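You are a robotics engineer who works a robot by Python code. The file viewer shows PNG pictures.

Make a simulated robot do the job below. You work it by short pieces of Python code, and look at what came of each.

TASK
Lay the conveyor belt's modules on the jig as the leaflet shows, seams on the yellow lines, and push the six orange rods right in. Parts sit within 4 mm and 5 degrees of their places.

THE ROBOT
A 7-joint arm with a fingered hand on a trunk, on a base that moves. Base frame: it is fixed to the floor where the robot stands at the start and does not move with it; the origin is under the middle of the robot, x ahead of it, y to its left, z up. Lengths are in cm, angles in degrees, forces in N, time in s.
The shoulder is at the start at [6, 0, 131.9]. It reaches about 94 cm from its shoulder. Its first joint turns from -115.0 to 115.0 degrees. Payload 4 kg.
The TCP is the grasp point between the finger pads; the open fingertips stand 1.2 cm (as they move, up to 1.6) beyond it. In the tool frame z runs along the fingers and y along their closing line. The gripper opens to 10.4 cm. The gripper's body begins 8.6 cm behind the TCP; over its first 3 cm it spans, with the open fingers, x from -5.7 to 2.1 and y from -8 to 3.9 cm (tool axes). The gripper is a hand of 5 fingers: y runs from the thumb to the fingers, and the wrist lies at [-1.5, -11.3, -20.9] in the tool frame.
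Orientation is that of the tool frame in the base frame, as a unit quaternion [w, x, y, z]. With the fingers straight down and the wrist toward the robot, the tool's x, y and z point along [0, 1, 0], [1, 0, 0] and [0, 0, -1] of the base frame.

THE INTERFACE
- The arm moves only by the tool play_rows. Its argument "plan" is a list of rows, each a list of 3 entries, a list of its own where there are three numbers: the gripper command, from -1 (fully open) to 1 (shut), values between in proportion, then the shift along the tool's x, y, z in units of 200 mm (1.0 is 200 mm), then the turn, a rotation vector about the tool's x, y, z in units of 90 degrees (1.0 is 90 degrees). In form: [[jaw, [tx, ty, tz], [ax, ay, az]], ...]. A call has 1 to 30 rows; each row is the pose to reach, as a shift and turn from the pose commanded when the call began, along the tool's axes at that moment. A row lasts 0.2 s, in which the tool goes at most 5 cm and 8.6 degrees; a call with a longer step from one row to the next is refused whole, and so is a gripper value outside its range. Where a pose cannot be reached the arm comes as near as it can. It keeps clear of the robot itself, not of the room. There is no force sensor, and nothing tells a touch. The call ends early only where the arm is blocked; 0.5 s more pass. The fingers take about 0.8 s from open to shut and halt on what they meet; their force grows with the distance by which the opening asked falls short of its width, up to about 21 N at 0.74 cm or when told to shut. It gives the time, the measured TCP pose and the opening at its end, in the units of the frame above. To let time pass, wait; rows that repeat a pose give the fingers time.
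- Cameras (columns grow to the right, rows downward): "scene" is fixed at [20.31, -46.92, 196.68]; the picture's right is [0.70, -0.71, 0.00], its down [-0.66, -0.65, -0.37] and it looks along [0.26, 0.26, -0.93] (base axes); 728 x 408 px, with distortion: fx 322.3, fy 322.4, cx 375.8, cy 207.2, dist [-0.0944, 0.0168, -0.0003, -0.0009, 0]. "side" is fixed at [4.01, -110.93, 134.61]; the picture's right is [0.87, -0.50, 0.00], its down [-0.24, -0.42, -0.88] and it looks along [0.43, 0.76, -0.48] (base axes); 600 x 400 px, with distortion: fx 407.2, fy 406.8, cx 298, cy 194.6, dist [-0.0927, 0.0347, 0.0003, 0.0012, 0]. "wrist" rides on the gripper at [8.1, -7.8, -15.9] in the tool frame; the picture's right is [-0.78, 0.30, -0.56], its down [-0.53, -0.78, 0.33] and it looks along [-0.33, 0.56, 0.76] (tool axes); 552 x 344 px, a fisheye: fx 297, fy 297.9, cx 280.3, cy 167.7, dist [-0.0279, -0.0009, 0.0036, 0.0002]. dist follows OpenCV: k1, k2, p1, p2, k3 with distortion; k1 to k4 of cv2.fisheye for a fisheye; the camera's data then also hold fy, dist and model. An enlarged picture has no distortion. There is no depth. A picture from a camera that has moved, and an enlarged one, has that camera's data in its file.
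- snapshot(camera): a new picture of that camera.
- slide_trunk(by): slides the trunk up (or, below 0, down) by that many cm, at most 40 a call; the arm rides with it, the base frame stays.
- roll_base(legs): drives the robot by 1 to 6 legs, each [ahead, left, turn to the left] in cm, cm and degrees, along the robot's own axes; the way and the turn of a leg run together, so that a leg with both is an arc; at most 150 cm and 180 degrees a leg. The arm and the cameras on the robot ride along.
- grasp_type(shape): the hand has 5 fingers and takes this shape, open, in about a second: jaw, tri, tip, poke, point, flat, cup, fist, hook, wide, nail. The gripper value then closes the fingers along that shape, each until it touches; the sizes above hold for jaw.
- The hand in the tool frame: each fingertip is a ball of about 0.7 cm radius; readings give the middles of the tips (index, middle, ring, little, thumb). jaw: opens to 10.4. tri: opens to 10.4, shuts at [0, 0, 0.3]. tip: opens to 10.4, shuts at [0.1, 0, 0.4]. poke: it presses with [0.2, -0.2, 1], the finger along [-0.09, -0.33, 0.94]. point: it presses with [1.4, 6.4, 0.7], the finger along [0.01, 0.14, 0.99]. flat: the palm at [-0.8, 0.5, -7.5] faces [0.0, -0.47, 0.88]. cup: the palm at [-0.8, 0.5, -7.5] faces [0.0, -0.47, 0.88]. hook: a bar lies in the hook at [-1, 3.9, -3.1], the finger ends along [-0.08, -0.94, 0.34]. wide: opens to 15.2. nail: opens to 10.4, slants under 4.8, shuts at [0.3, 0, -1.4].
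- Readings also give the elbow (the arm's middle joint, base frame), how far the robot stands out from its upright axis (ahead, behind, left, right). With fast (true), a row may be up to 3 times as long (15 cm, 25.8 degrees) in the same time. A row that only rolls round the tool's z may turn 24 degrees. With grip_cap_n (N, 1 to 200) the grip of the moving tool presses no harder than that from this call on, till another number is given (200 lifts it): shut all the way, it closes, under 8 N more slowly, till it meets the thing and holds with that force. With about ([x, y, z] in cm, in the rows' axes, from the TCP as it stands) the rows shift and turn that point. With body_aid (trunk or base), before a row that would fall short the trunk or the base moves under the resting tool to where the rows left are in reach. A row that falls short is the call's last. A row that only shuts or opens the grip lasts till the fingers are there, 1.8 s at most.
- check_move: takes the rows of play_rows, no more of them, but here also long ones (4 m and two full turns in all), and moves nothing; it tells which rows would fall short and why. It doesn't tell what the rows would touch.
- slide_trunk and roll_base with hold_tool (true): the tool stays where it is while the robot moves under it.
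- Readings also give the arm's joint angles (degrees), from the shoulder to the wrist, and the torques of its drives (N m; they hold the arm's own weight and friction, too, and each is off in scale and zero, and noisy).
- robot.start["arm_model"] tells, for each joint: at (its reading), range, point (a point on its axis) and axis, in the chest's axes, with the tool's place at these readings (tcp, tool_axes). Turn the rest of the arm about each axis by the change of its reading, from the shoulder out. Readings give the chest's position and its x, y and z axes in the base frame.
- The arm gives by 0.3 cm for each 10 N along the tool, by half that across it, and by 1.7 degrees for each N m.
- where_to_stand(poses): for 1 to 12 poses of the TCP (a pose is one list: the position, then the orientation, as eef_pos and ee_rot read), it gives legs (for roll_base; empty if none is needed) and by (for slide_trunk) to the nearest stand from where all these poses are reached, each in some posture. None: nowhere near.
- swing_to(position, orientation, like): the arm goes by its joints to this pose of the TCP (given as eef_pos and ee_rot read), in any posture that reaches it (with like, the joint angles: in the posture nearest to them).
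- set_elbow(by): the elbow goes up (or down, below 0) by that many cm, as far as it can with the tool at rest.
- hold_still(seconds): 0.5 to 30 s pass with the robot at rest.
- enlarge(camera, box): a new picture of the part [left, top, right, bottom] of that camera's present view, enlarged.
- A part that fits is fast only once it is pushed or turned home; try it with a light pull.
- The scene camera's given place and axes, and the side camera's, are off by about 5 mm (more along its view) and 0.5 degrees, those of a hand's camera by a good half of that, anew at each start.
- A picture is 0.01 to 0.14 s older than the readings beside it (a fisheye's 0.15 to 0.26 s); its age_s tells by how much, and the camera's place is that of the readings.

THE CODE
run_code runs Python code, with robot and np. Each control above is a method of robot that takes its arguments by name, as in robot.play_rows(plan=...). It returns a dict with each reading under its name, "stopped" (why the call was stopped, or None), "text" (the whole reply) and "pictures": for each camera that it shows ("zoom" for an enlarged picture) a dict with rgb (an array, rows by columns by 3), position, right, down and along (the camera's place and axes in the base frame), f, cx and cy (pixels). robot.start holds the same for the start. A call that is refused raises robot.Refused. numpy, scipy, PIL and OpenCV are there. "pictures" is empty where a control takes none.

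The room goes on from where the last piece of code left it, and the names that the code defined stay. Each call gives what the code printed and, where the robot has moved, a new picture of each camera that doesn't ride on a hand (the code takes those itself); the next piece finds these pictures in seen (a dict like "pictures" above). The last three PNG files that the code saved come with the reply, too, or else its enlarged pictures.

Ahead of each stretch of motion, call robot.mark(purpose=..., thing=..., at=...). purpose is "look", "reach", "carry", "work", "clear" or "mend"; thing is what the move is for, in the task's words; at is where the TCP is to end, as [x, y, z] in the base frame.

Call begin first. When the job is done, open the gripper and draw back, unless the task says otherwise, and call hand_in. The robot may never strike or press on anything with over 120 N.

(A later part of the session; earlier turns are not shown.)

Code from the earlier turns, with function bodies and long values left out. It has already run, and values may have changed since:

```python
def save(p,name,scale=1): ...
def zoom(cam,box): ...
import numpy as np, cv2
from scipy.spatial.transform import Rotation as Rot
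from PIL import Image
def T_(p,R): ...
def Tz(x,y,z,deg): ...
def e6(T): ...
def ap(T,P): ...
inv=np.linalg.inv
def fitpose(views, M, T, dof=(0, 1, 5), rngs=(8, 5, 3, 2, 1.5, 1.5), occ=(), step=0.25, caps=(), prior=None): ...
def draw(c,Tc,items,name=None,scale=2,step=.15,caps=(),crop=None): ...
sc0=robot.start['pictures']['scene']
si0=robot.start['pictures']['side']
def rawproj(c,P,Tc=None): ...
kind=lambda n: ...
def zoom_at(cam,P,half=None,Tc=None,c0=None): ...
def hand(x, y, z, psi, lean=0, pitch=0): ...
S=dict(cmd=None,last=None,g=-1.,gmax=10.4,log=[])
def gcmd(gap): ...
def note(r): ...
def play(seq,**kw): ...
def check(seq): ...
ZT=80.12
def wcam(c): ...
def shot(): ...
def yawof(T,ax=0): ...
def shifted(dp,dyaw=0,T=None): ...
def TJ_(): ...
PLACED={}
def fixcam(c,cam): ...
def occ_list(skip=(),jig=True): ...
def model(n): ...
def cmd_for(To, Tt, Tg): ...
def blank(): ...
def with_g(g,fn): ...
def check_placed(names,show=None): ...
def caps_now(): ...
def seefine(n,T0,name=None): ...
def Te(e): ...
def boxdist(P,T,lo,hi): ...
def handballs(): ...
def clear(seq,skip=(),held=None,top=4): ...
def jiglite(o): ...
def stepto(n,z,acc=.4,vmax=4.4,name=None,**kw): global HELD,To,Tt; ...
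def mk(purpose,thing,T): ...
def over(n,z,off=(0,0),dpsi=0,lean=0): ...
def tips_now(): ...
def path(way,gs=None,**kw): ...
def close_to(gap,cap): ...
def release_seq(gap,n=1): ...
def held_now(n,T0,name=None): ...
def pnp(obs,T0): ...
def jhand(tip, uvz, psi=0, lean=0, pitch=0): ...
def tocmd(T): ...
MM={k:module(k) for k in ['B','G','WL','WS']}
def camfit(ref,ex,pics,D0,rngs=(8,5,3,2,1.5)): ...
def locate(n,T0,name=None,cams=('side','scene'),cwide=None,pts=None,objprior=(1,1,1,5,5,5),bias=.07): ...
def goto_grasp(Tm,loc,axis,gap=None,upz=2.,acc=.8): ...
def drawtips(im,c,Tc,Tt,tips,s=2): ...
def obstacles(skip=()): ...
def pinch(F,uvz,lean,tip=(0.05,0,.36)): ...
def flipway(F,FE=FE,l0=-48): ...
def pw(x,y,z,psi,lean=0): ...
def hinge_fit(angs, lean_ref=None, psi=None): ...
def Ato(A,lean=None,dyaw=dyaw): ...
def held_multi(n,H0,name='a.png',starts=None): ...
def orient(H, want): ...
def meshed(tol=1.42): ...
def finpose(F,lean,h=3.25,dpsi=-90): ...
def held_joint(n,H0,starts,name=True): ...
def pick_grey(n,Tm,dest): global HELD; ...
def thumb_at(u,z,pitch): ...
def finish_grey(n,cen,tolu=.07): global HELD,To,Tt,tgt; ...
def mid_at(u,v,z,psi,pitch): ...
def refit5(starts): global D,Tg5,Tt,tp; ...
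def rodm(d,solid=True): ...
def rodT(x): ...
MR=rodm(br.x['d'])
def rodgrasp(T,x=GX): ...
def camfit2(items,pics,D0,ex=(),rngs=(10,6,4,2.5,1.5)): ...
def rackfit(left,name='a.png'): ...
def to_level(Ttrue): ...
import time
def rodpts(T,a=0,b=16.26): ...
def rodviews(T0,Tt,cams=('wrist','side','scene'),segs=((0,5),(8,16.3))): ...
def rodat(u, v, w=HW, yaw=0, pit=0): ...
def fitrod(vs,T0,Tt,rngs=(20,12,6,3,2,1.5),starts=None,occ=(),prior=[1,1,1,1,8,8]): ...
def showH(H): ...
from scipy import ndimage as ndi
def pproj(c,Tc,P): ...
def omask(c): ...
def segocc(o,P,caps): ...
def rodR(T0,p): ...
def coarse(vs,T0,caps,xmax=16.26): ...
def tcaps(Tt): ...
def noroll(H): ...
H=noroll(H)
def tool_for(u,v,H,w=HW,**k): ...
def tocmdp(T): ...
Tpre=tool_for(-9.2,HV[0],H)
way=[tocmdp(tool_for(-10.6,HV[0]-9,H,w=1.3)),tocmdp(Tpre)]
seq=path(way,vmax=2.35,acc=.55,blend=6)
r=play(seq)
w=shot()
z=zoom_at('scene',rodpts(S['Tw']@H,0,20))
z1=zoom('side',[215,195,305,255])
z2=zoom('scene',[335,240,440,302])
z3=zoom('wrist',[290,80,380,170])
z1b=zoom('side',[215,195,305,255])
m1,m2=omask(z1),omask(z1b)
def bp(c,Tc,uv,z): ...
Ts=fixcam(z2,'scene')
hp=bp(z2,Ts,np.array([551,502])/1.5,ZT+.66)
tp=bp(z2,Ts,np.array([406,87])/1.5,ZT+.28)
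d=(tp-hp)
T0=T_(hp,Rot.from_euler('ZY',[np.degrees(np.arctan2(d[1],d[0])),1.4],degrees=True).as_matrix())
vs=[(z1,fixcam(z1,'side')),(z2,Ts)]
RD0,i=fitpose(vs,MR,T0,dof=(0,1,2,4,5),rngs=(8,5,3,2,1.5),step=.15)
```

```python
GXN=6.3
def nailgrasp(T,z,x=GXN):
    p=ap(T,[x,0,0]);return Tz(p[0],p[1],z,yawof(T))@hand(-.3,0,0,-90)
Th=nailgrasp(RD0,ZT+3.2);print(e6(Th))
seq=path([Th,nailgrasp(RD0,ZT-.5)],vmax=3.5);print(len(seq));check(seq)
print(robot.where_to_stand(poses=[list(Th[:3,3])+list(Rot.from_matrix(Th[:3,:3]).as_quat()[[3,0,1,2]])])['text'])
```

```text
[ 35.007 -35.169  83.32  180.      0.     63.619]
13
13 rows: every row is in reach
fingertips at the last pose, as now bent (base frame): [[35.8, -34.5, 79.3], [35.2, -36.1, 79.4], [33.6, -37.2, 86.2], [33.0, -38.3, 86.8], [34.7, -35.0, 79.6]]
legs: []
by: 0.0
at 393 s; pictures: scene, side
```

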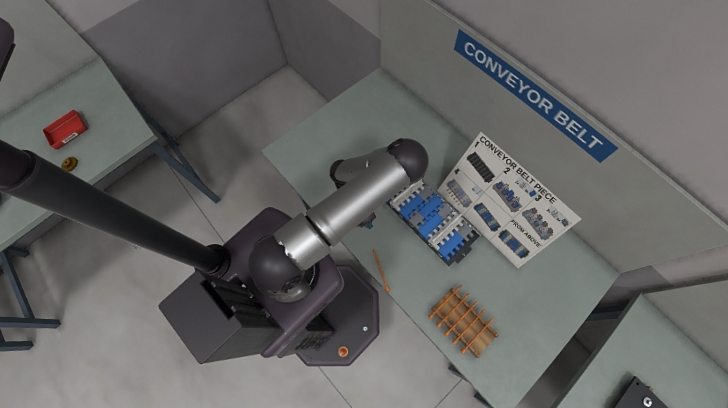

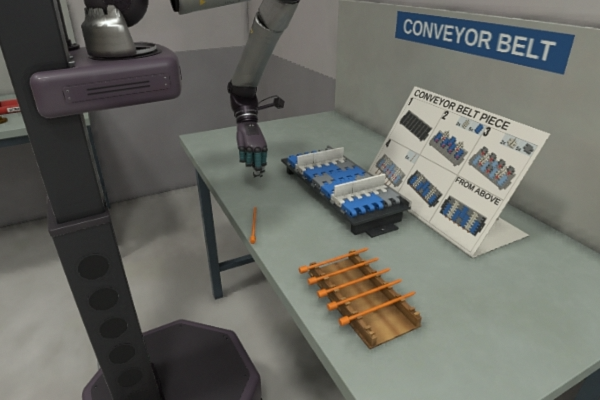

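```python
Tpre_cmd0=S['cmd'].copy();Tw_pre0=S['Tw'].copy()
JB=[[0,20,180,200],[0,150,150,300]]
pics=[zoom('wrist',b) for b in JB]
def jigfit(names,pics,D0=None,name=None):
    TJ=TJ_();its=[(MM[kind(n)],TJ@PLACED[n]) for n in names];best=None
    for d in([D0] if D0 is not None else [])+[T_(d,np.eye(3)) for d in([0,0,0],[.2,-.1,.1],[-.15,0,0],[0,.2,0],[0,-.2,0],[0,0,.2],[0,0,-.2])]:
        o=camfit(names,[],pics,d)
        if best is None or o[2]>best[2]:best=o
        if o[2]>.7:break
    return best
try:
    D,dv,inl=jigfit(['B1','WS1','WL2','B4'],pics);print(dv,inl,e6(D@S['Tw']),e6(S['cmd']))
except Exception as e: print('err',e)
mk('mend','orange rod',nailgrasp(RD0,ZT))
r=robot.grasp_type(shape='nail');note(r);print(r['fingertips'],S['g'],S['gmax'])
Th=nailgrasp(RD0,ZT+2.6)
seq=path([Th],[gcmd(1.8)],vmax=3.5,acc=1.2);print(len(seq),[round(g,2) for g,T in seq]);r=play(seq);print(r['fingertips'])
time.sleep(.3);w=shot();z=zoom('wrist',[130,120,350,320]);save(z,'a.png',1.5)
z=zoom_at('side',rodpts(RD0));save(z,'b.png',1.5)
z=zoom('wrist',[235,165,325,255]);save(z,'c.png',1.5)
```

```text
[ 0.024  0.008  0.074 -0.065 -0.063  0.119] 0.72 [ 44.367 -17.31   85.517 179.535   4.338  -8.597] [ 44.102 -17.228  85.369 179.575   4.546  -8.709]
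[[0.27, 5.61, 0.27], [-0.83, -0.46, -4.51], [-2.48, -0.61, -5.94], [-3.61, -0.8, -6.42], [-0.03, -5.61, 0.21]] 1.0 10.4
13 [1.0, 1.0, 1.0, 1.0, 1.0, 1.0, 0.65, 0.65, 0.65, 0.65, 0.65, 0.65, 0.65]
t 396.6 stop None pos [35.11, -35.3, 82.8] err [ 0.103 -0.131  0.08 ] [ 0.255  0.023 -0.021] gap 1.93 q [12.9, 94.9, -12.9, 128.1, -1.8, -78.6, 19.9] chest [8.98, -23.08, 131.72]
[[0.31, 1.64, -1.43], [-0.76, -0.33, -4.65], [-2.53, -0.7, -5.59], [-3.69, -0.86, -6.17], [0.24, -1.73, -1.47]]
at 397 s; pictures: scene, side, a.png, b.png, c.png
```

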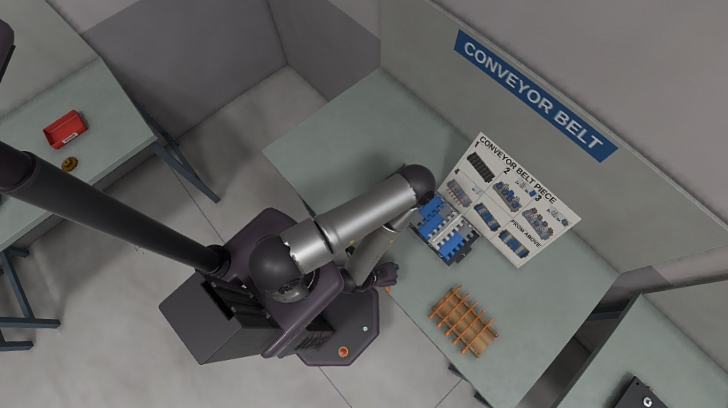

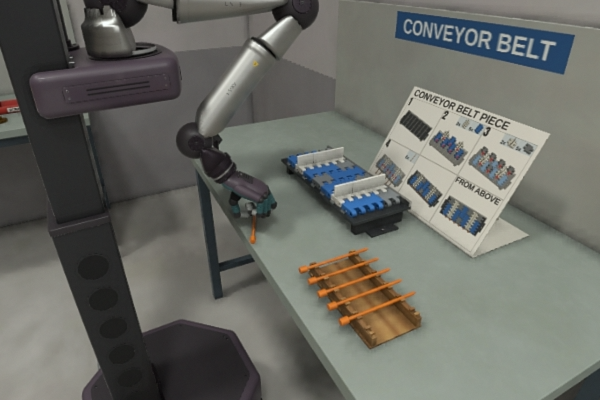

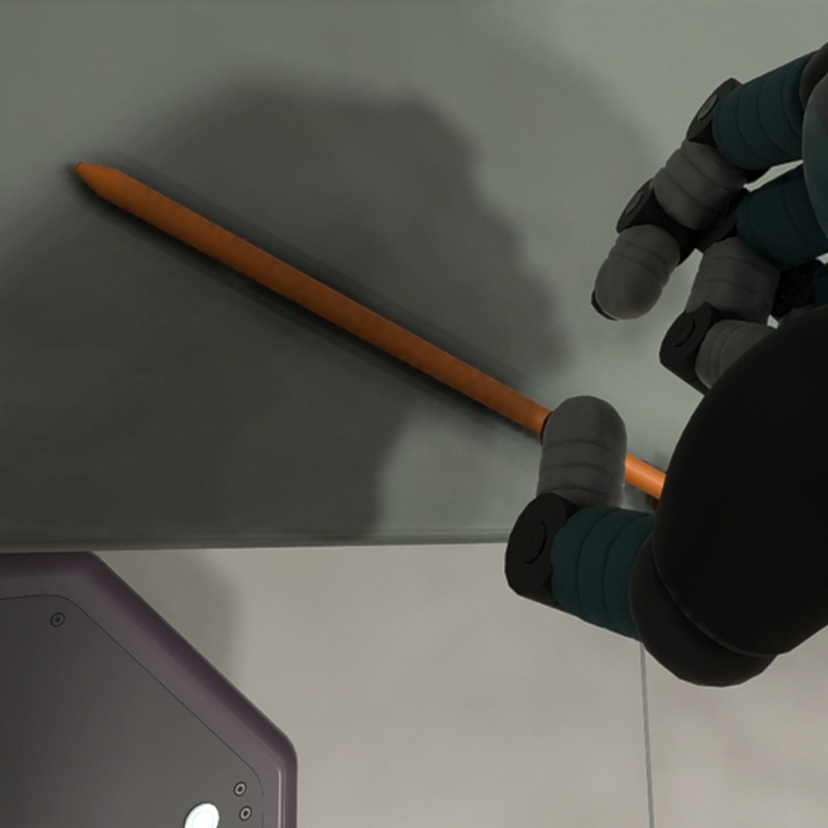

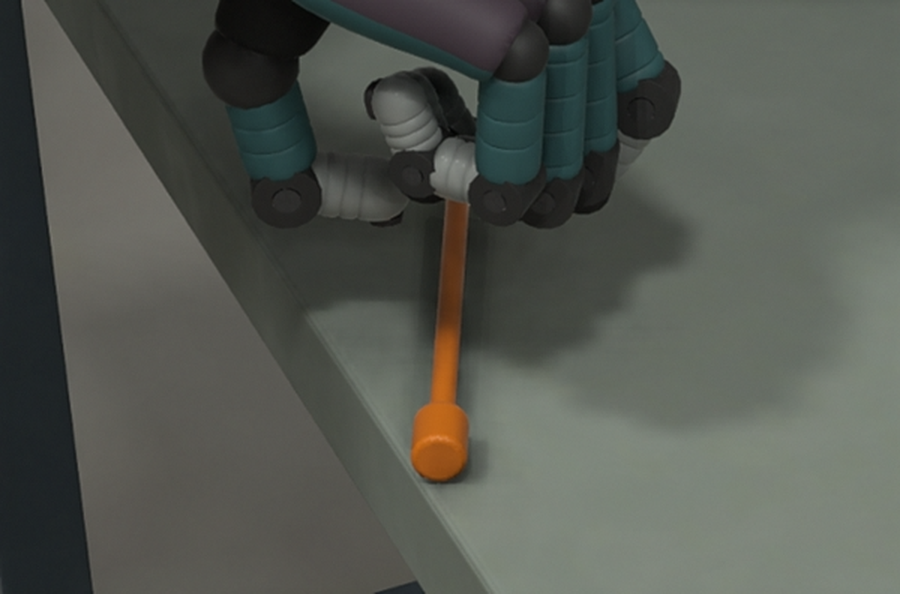

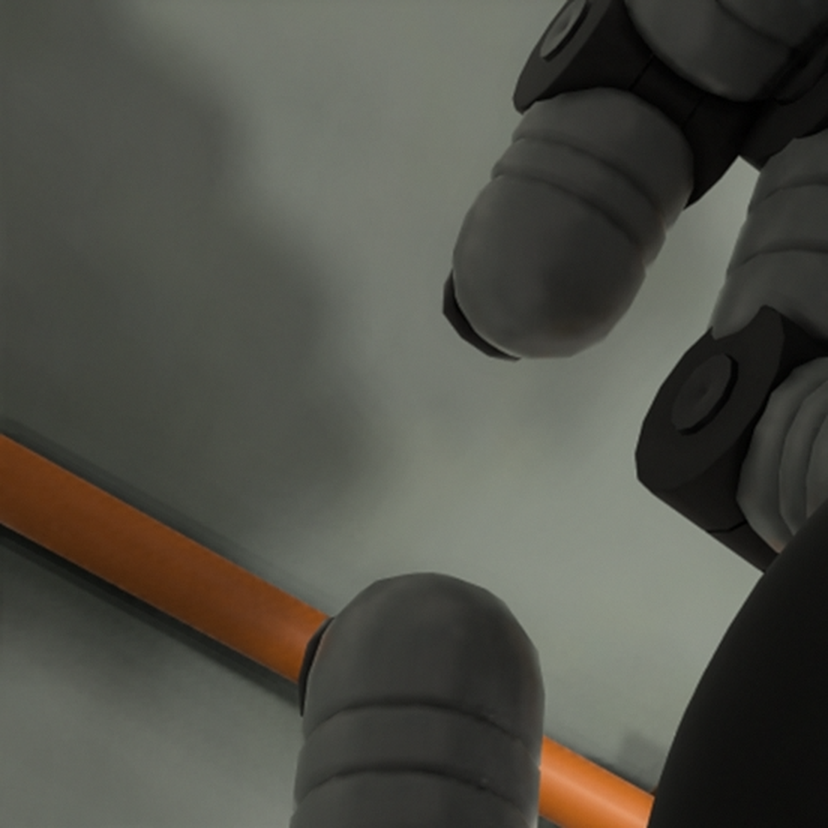

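```python
tips=np.array(S['last']['fingertips'])
P=ap(S['Tw'],tips[[0,4]]);uv=rawproj(si0,P,fixcam(si0,'side'));print(uv)
m=uv.mean(0);z=zoom('side',[int(m[0]-24),int(m[1]-16),int(m[0]+24),int(m[1]+16)]);Tc=fixcam(z,'side')
im=cv2.resize(z['rgb'],None,fx=2,fy=2,interpolation=cv2.INTER_CUBIC);im=(255*(im/255.)**.6).astype(np.uint8)
for p,r_ in zip(P,(.7,.8)):
    q,d=pproj(z,Tc,p[None]);cv2.circle(im,tuple(int(a) for a in (q[0]+.5)*2),int(r_*z['f']/d[0]*2),(255,0,0),1,cv2.LINE_AA);print(q*2,z['f']/d*2)
Image.fromarray(im).save('a.png')
pics=[zoom('wrist',[130,120,350,320])]
o=camfit2([(MR,RD0)],pics,np.eye(4),rngs=(14,8,4,2.5,1.5));print(o[1],o[2]);Tt=o[0]@S['Tw'];print(e6(Tt),e6(S['Tw']),e6(S['cmd']),ap(inv(RD0)@Tt,tips[[0,4]]))
draw(pics[0],o[0]@wcam(pics[0]),[(MR,RD0)],name='b.png',scale=1.5)
uv=rawproj(sc0,P,fixcam(sc0,'scene'));m=uv.mean(0);z=zoom('scene',[int(m[0]-36),int(m[1]-20),int(m[0]+36),int(m[1]+20)]);save(z,'c.png',1.3)
```

```text
[[260.4   214.191]
 [246.075 214.573]]
[[784.492 398.639]] [104.481]
[[430.036 408.458]] [104.752]
[ 0.281 -0.05  -0.196  0.19  -0.109 -0.567] 0.97
[  35.446  -35.259   82.549 -179.756   -0.359   62.905] [  35.166  -35.209   82.745 -179.745   -0.141   63.472] [ 35.007 -35.169  82.72  180.      0.     63.619] [[ 6.333 -2.082  3.357]
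 [ 6.304  1.288  3.409]]
at 397 s; pictures: a.png, b.png, c.png
```

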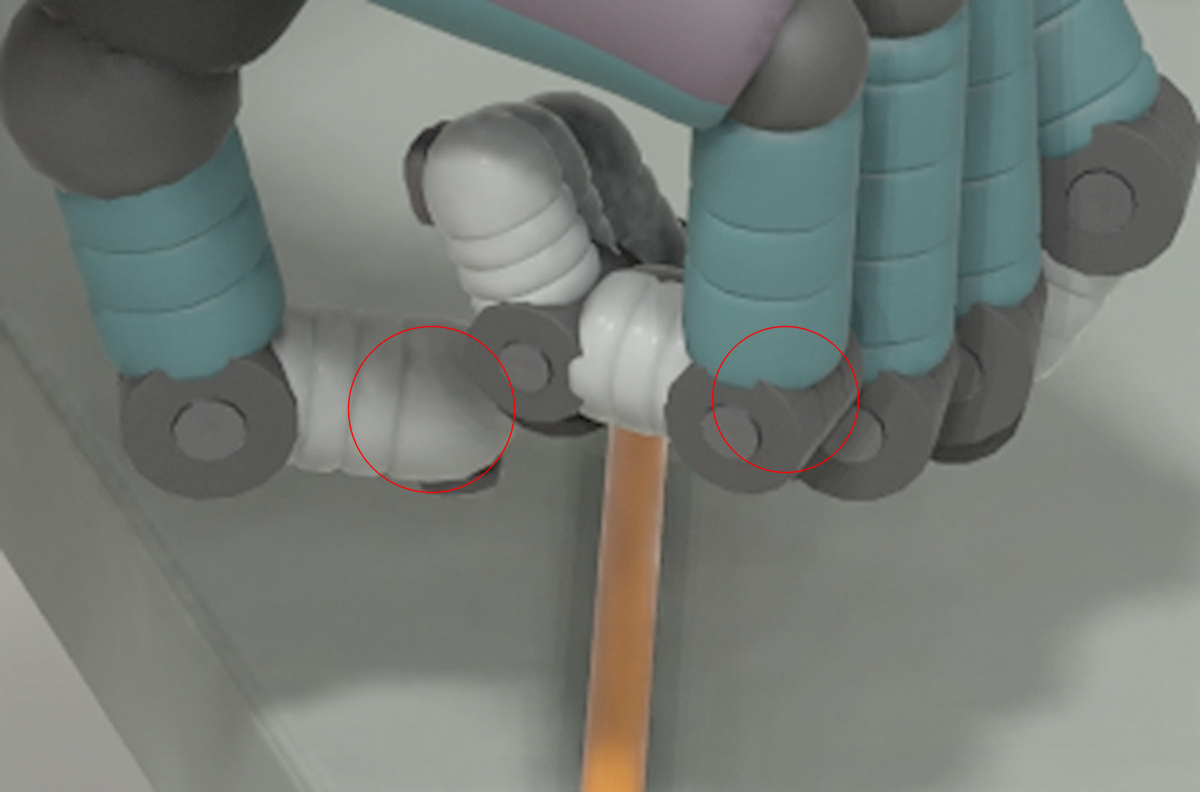

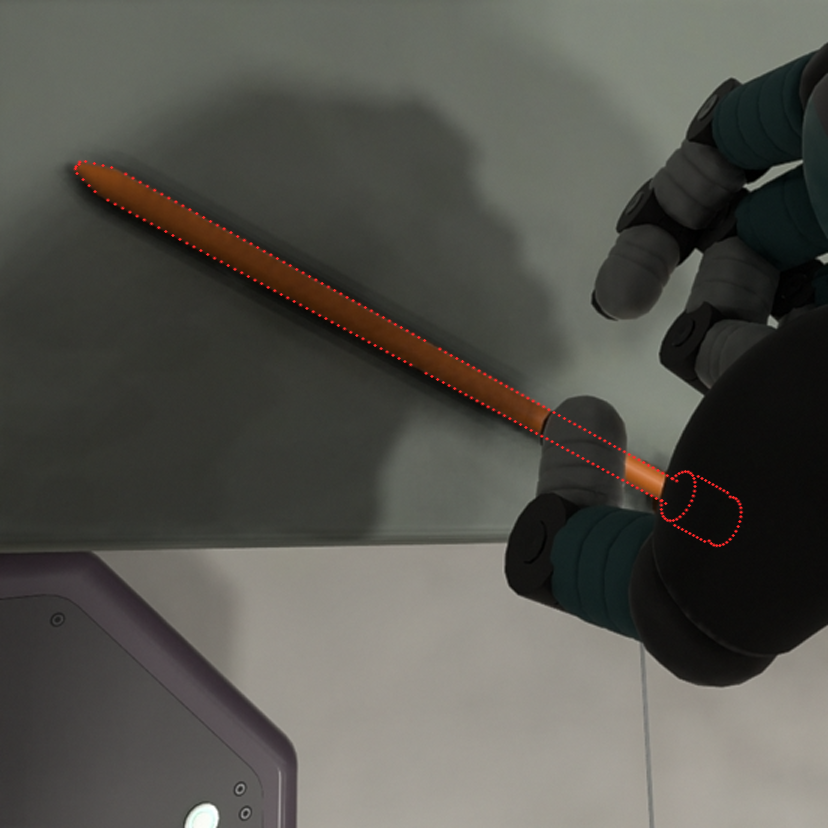

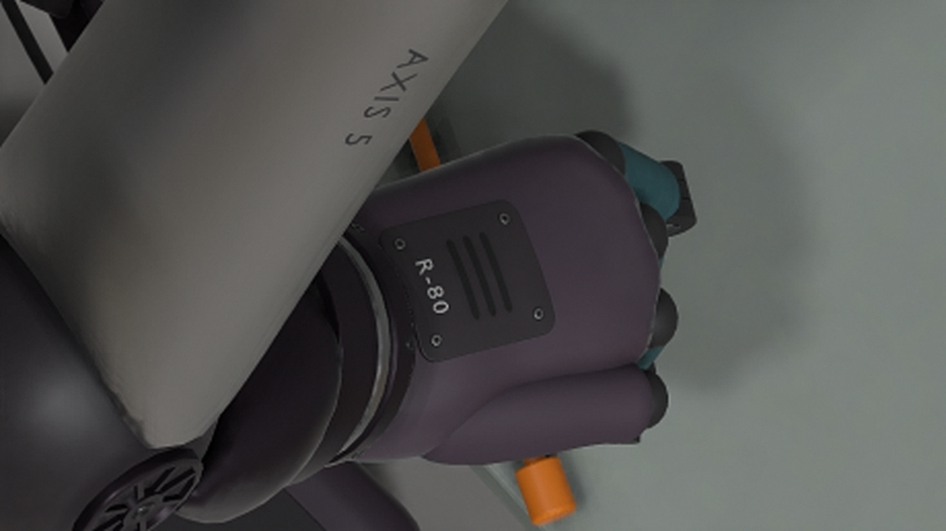

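```python
ty=S['cmd'][:3,1]
T1=shifted(-.15*ty+[0,0,-3.25]);seq=path([T1],vmax=1.0,acc=.4);print(len(seq));r=play(seq);print(r['fingertips'])
time.sleep(.3);w=shot();tips=np.array(S['last']['fingertips'])
def nailview(name='a.png',half=(24,16)):
    tips=np.array(S['last']['fingertips']);P=ap(S['Tw'],tips[[0,4]]);uv=rawproj(si0,P,fixcam(si0,'side'))
    m=uv.mean(0);z=zoom('side',[int(m[0]-half[0]),int(m[1]-half[1]),int(m[0]+half[0]),int(m[1]+half[1])]);Tc=fixcam(z,'side')
    im=cv2.resize(z['rgb'],None,fx=2,fy=2,interpolation=cv2.INTER_CUBIC);im=(255*(im/255.)**.6).astype(np.uint8)
    for p,r_ in zip(P,(.7,.8)):
        q,d=pproj(z,Tc,p[None]);cv2.circle(im,tuple(int(a) for a in (q[0]+.5)*2),int(r_*z['f']/d[0]*2),(255,0,0),1,cv2.LINE_AA)
    Image.fromarray(im).save(name)
nailview()
pics=[zoom('wrist',[130,120,350,320])]
o=camfit2([(MR,RD0)],pics,np.eye(4),rngs=(14,8,4,2.5,1.5));print(o[1],o[2]);Tt=o[0]@S['Tw'];print(e6(Tt),e6(S['Tw']),e6(S['cmd']),ap(inv(RD0)@Tt,tips[[0,4]]),ap(inv(RD0)@S['Tw'],tips[[0,4]]))
draw(pics[0],o[0]@wcam(pics[0]),[(MR,RD0)],name='b.png',scale=1.5)
z=zoom('wrist',[235,165,325,255]);z['rgb']=(255*(z['rgb']/255.)**.6).astype(np.uint8);save(z,'c.png',1.5)
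```

```text
6
t 398.3 stop None pos [35.04, -35.02, 79.6] err [0.167 0.082 0.13 ] [ 0.037  0.158 -0.276] gap 1.93 q [13.3, 99.7, -11.6, 122.8, -0.3, -78.1, 19.2] chest [8.99, -23.07, 131.72]
[[0.31, 1.64, -1.43], [-0.76, -0.33, -4.65], [-2.53, -0.7, -5.59], [-3.69, -0.86, -6.17], [0.24, -1.73, -1.47]]
[ 0.261 -0.208 -0.431  0.109 -0.057 -0.203] 0.96
[  35.349  -35.281   79.156 -179.822   -0.243   63.251] [  35.088  -35.073   79.588 -179.82    -0.121   63.454] [ 34.873 -35.102  79.47  180.      0.     63.619] [[ 6.346 -2.002 -0.035]
 [ 6.296  1.368  0.014]] [[ 6.417 -1.675  0.397]
 [ 6.355  1.695  0.446]]
at 398 s; pictures: scene, side, a.png, b.png, c.png
```

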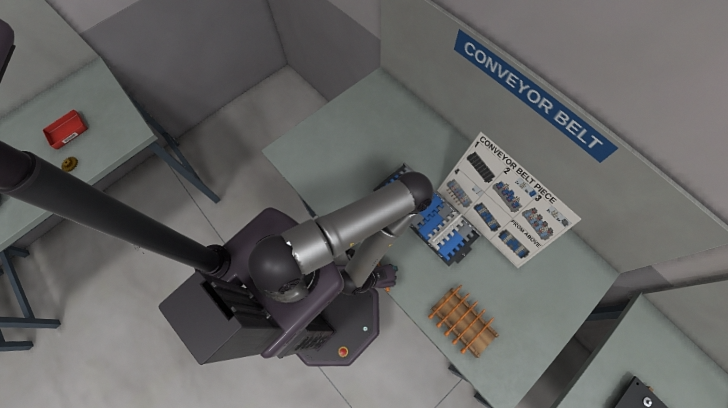

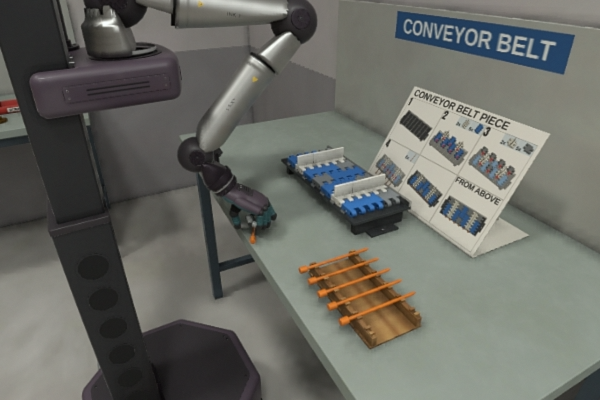

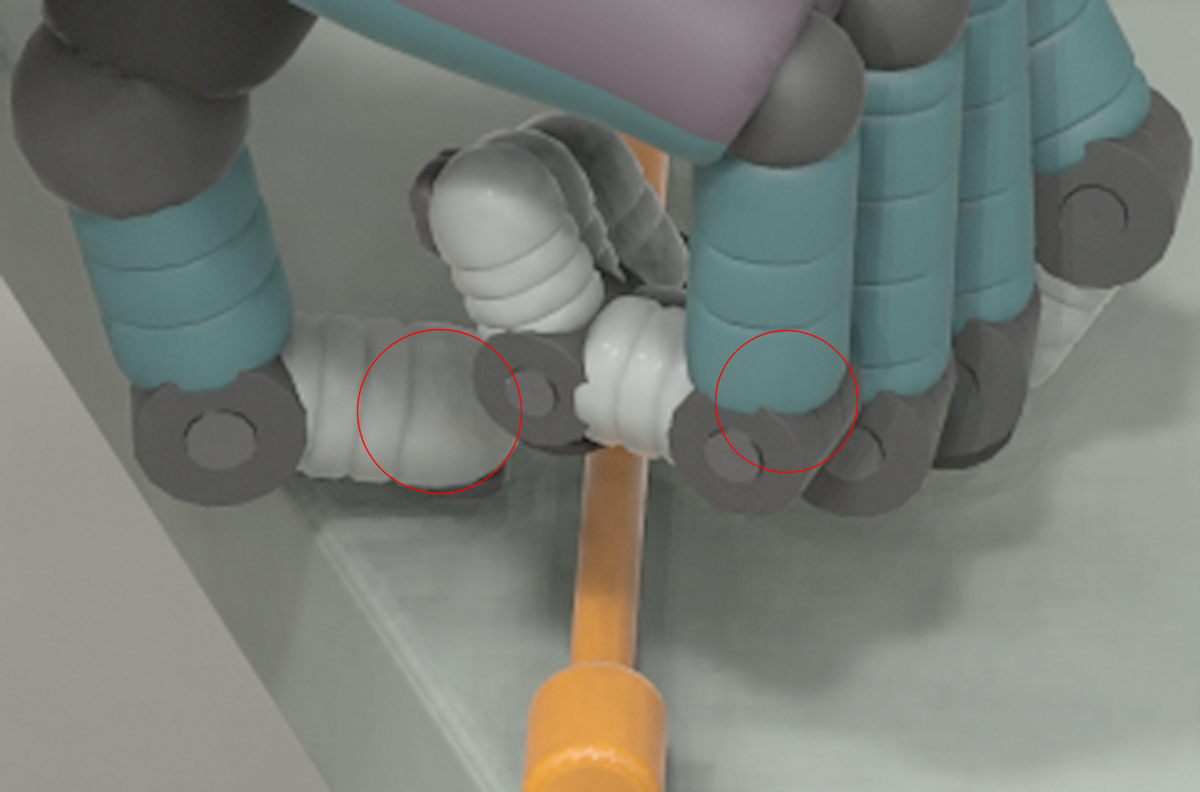

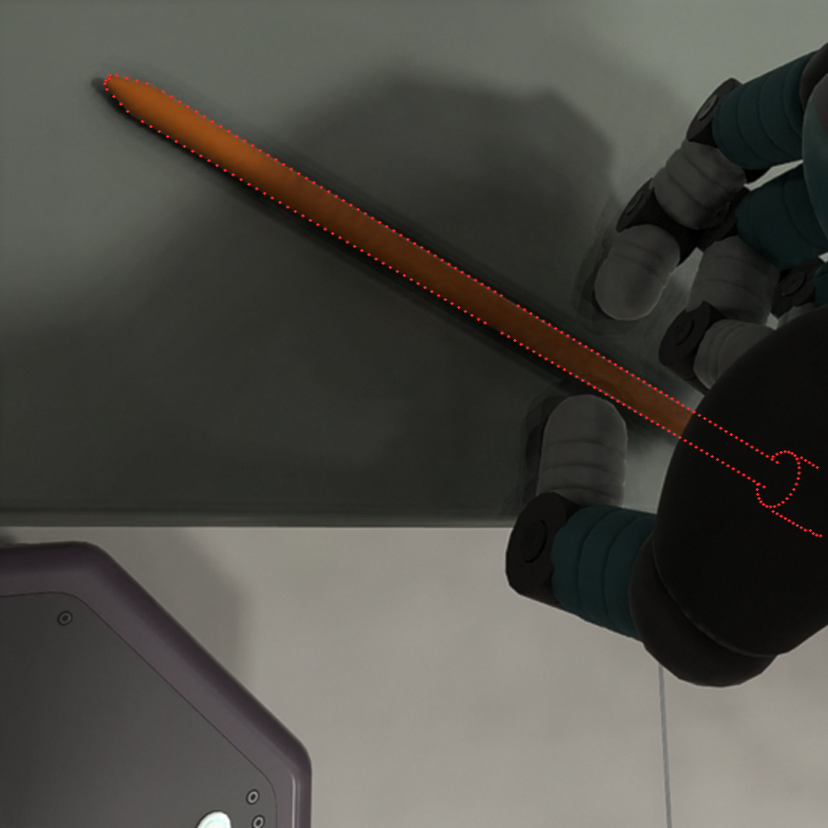

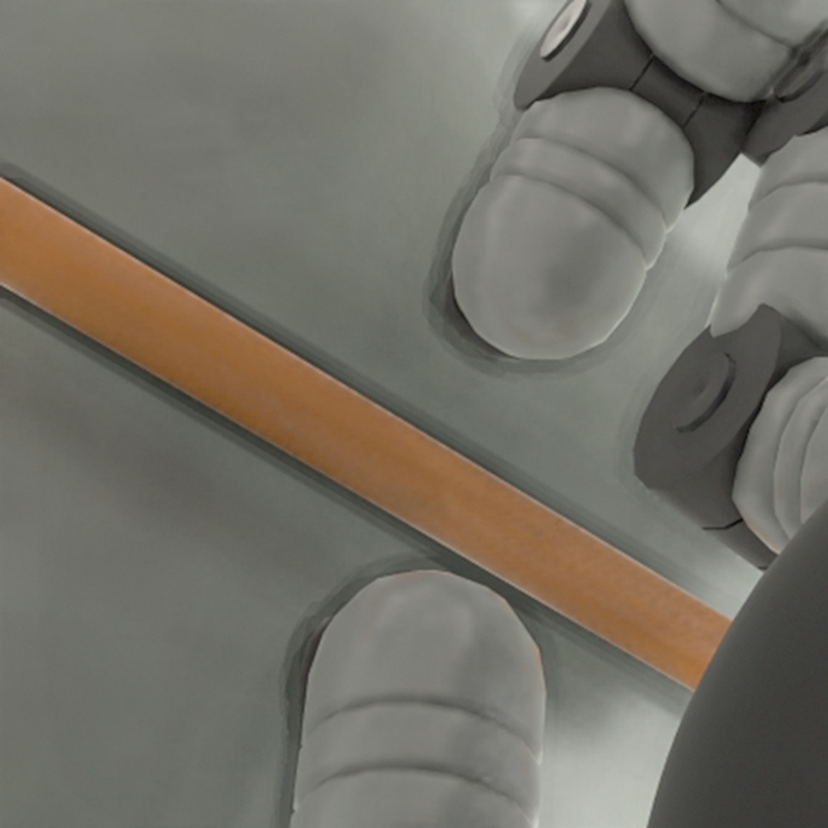

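```python
r=play([(S['g'],shifted([0,0,-.22]))]);print(r['fingertips'])
tips=np.array(r['fingertips'])
if tips[4,2]>-1.49 and tips[0,2]>-1.45:
    print('no touch yet')
time.sleep(.3);w=shot();nailview()
z=zoom('wrist',[235,165,325,255]);z['rgb']=(255*(z['rgb']/255.)**.6).astype(np.uint8);save(z,'c.png',1.5)
```

```text
t 399.3 stop None pos [34.97, -35.06, 79.43] err [0.097 0.042 0.18 ] [ 0.037  0.158 -0.276] gap 1.93 q [13.4, 100.0, -11.6, 122.3, -0.3, -78.0, 19.2] chest [8.99, -23.07, 131.72]
[[0.31, 1.64, -1.43], [-0.76, -0.33, -4.65], [-2.53, -0.7, -5.59], [-3.69, -0.86, -6.17], [0.24, -1.73, -1.47]]
no touch yet
at 399 s; pictures: scene, side, a.png, c.png
```

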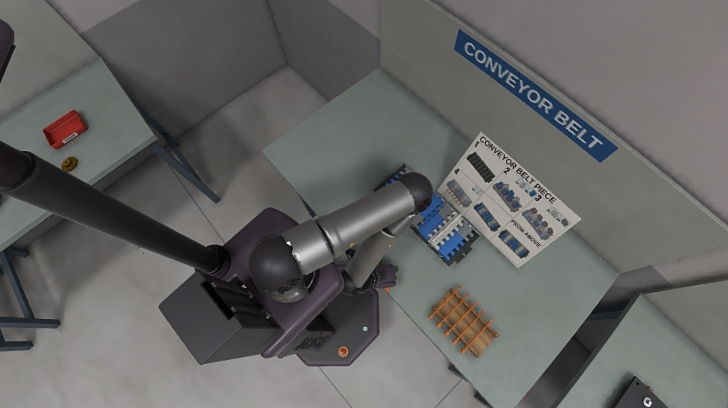

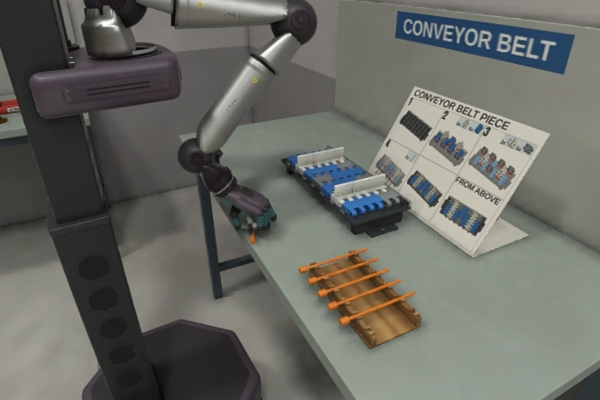

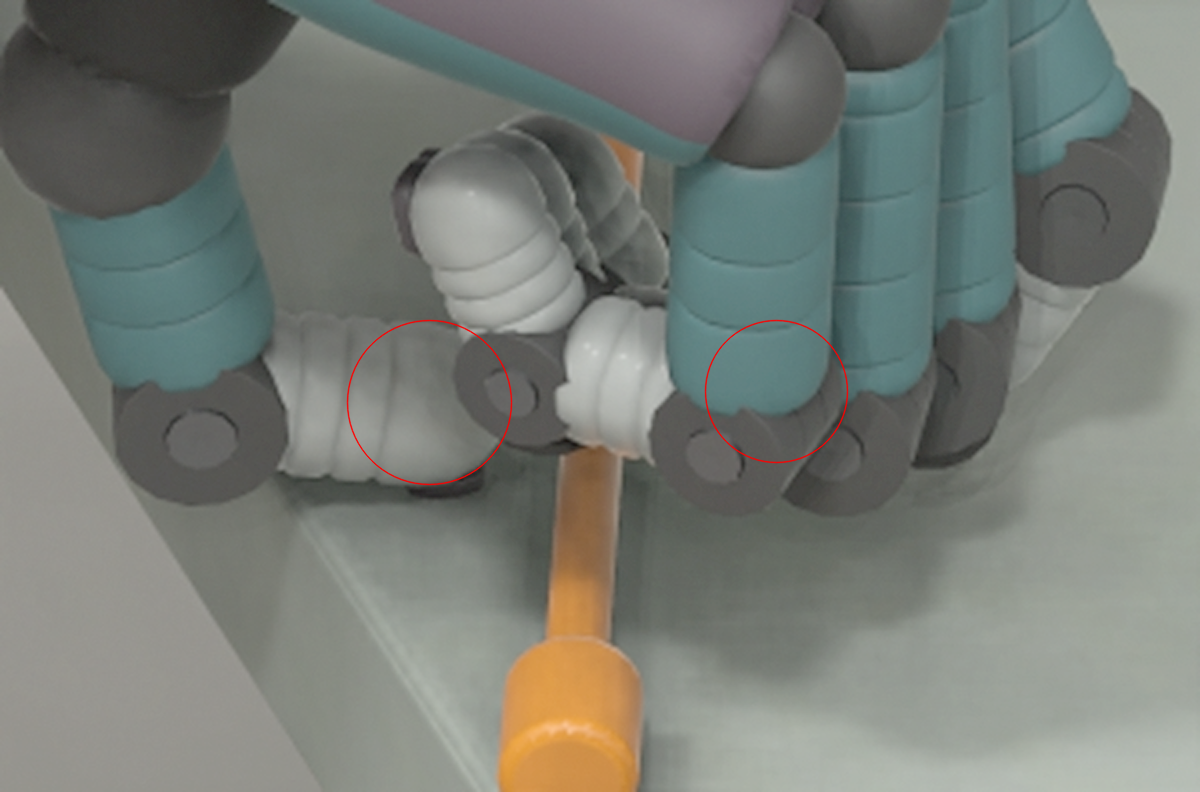

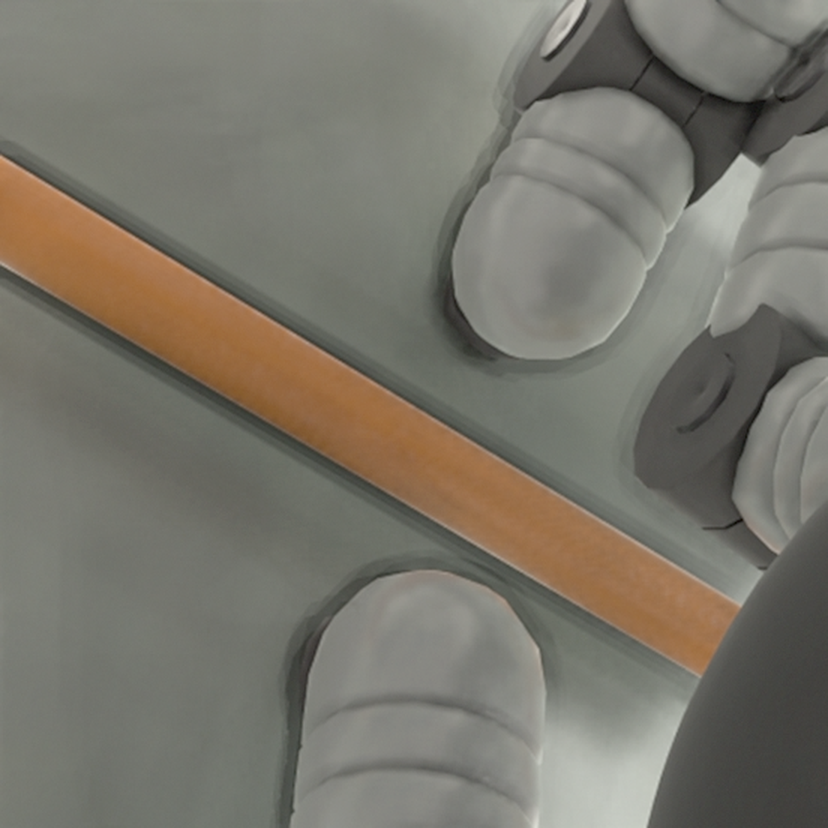

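```python
T1=shifted([0,0,-.12])
r=play([(S['g'],T1)]);print(r['fingertips'])
r=play([(1.0,T1)],grip_cap_n=5);print(r['fingertips'])
time.sleep(1.0);w=shot();nailview()
z=zoom('wrist',[235,165,325,255]);z['rgb']=(255*(z['rgb']/255.)**.6).astype(np.uint8);save(z,'c.png',1.5)
z=zoom('wrist',[130,120,350,320]);save(z,'b.png',1.5)
```

```text
t 400.1 stop None pos [35.02, -35.2, 79.41] err [ 0.147 -0.098  0.28 ] [ 0.097  0.06  -0.276] gap 1.89 q [13.4, 100.2, -11.6, 122.2, -0.3, -78.1, 19.2] chest [8.98, -23.07, 131.72]
[[0.31, 1.64, -1.43], [-0.76, -0.33, -4.65], [-2.53, -0.7, -5.59], [-3.69, -0.86, -6.17], [0.23, -1.81, -1.45]]
t 402.0 stop None pos [35.0, -35.16, 79.38] err [ 0.127 -0.058  0.25 ] [ 0.037  0.158 -0.276] gap 0.27 q [13.4, 100.2, -11.6, 122.2, -0.3, -78.1, 19.2] chest [8.98, -23.06, 131.72]
[[0.44, 0.49, -1.44], [-0.77, -0.43, -5.44], [-2.51, -0.67, -6.09], [-3.61, -0.77, -6.69], [0.34, -1.1, -1.56]]
at 402 s; pictures: scene, side, a.png, c.png, b.png
```

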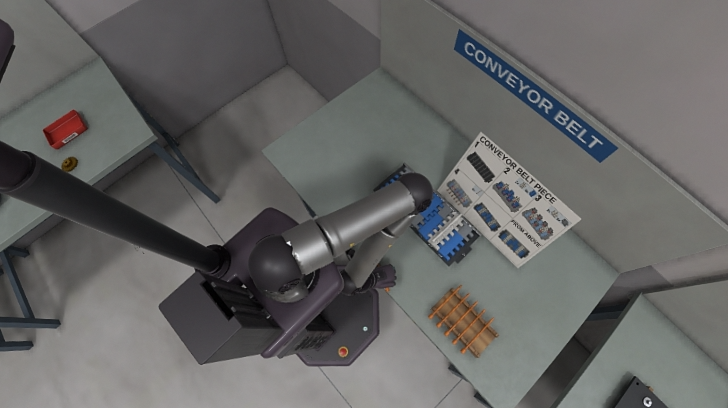

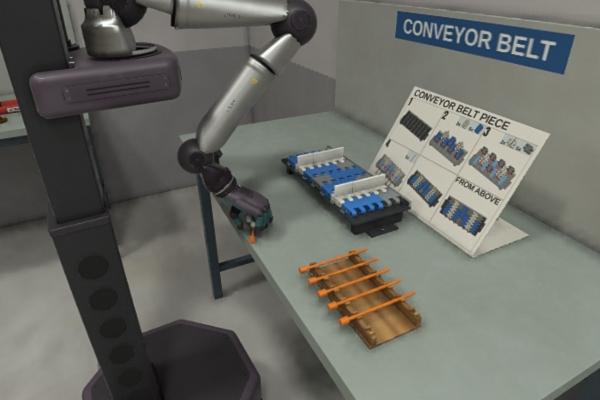

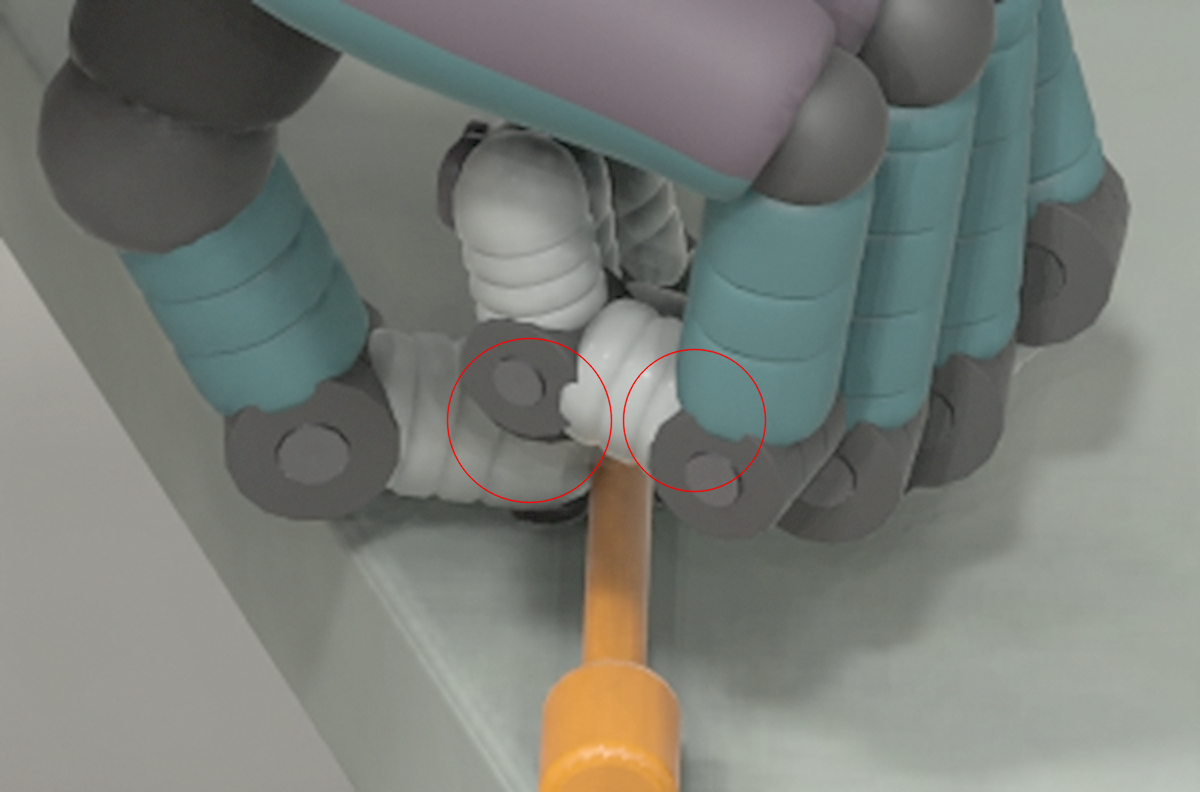

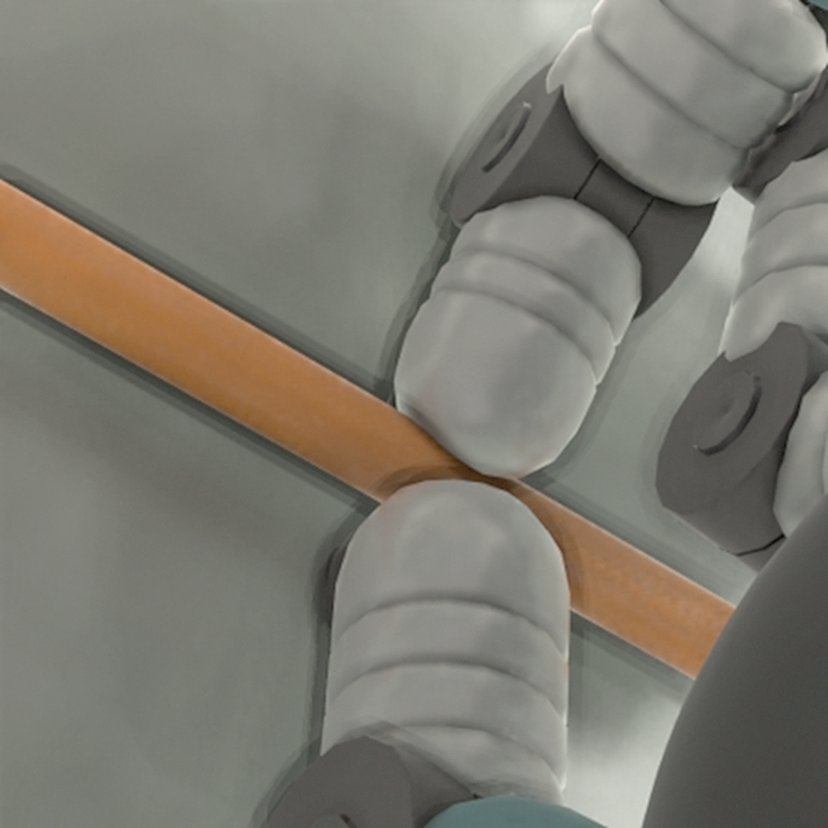

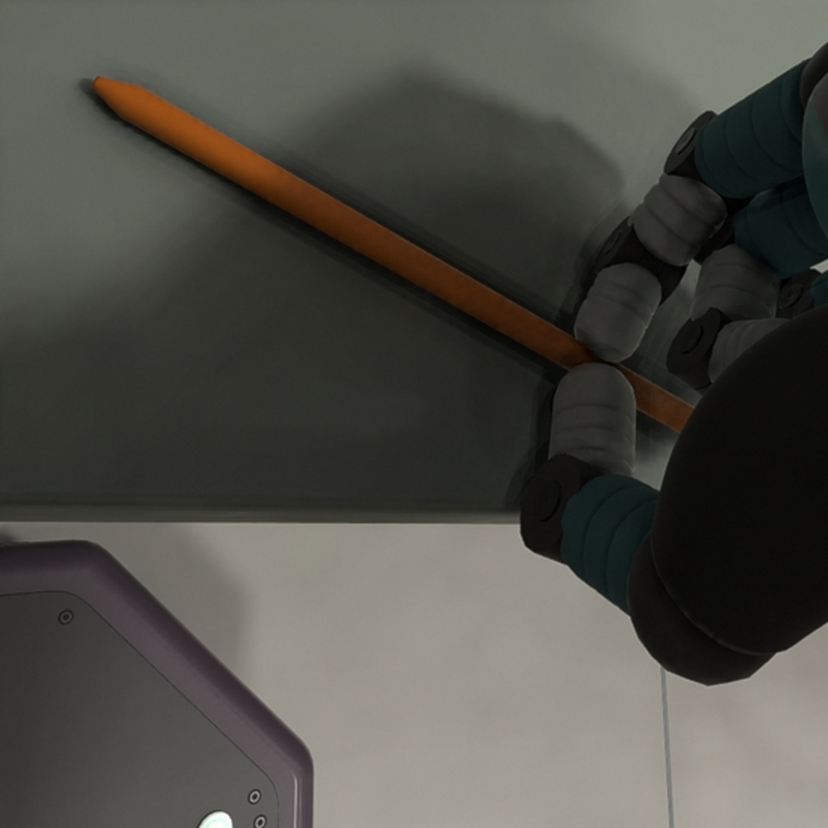

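```python
RD1=RD0.copy()
seq=[(1.0,shifted([0,0,dz])) for dz in(.3,.8,1.4,1.8)];r=play(seq);print(r['fingertips'])
time.sleep(.5);w=shot();nailview()
z=zoom('wrist',[235,165,325,255]);z['rgb']=(255*(z['rgb']/255.)**.6).astype(np.uint8);save(z,'c.png',1.5)
Tt=S['Tw'].copy();HN=T_([-5.95,-.25,-1.05],np.diag([1.,-1,-1]))
vs=rodviews(Tt@HN,Tt,segs=((0,16.3),))
T1=coarse(vs,Tt@HN,tcaps(Tt));showH(inv(Tt)@T1)
T,i=fitrod(vs,T1,Tt,rngs=(10,6,3,2,1.5),starts=[(0,0)]);H=noroll(inv(Tt)@T);print(i);showH(H);print(ap(T,[[0,0,0],[16.26,0,0]])-[0,0,ZT])
Image.fromarray(np.vstack([cv2.resize(draw(c,Tc,[(MR,T)],scale=1),None,fx=700/c['rgb'].shape[1],fy=700/c['rgb'].shape[1]) for c,Tc in vs[:2]])).save('b.png')
```

```text
t 403.2 stop None pos [35.15, -35.08, 81.02] err [0.277 0.022 0.09 ] [ 0.037  0.158 -0.276] gap 0.15 q [13.2, 97.7, -12.0, 125.2, -0.8, -78.4, 19.4] chest [8.99, -23.07, 131.72]
[[0.43, 0.54, -1.42], [-0.83, -0.33, -5.69], [-2.51, -0.47, -6.39], [-3.62, -0.56, -6.88], [0.19, -1.06, -1.6]]
in hand: head [-6.73  0.08 -2.71] grip [-0.61  0.25 -0.52] tip [8.57 0.51 2.76] yaw 1.6 pitch 19.7
{'n': 261, 'inl': 0.23, 'rms': 0.41, 'sc': 39.34173941497441}
in hand: head [-6.79  0.08 -2.52] grip [-0.66  0.29 -0.38] tip [8.55 0.62 2.83] yaw 2.0 pitch 19.2
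[[ 32.188 -41.216   3.319]
 [ 39.537 -27.722  -2.001]]
at 403 s; pictures: scene, side, a.png, c.png, b.png
```

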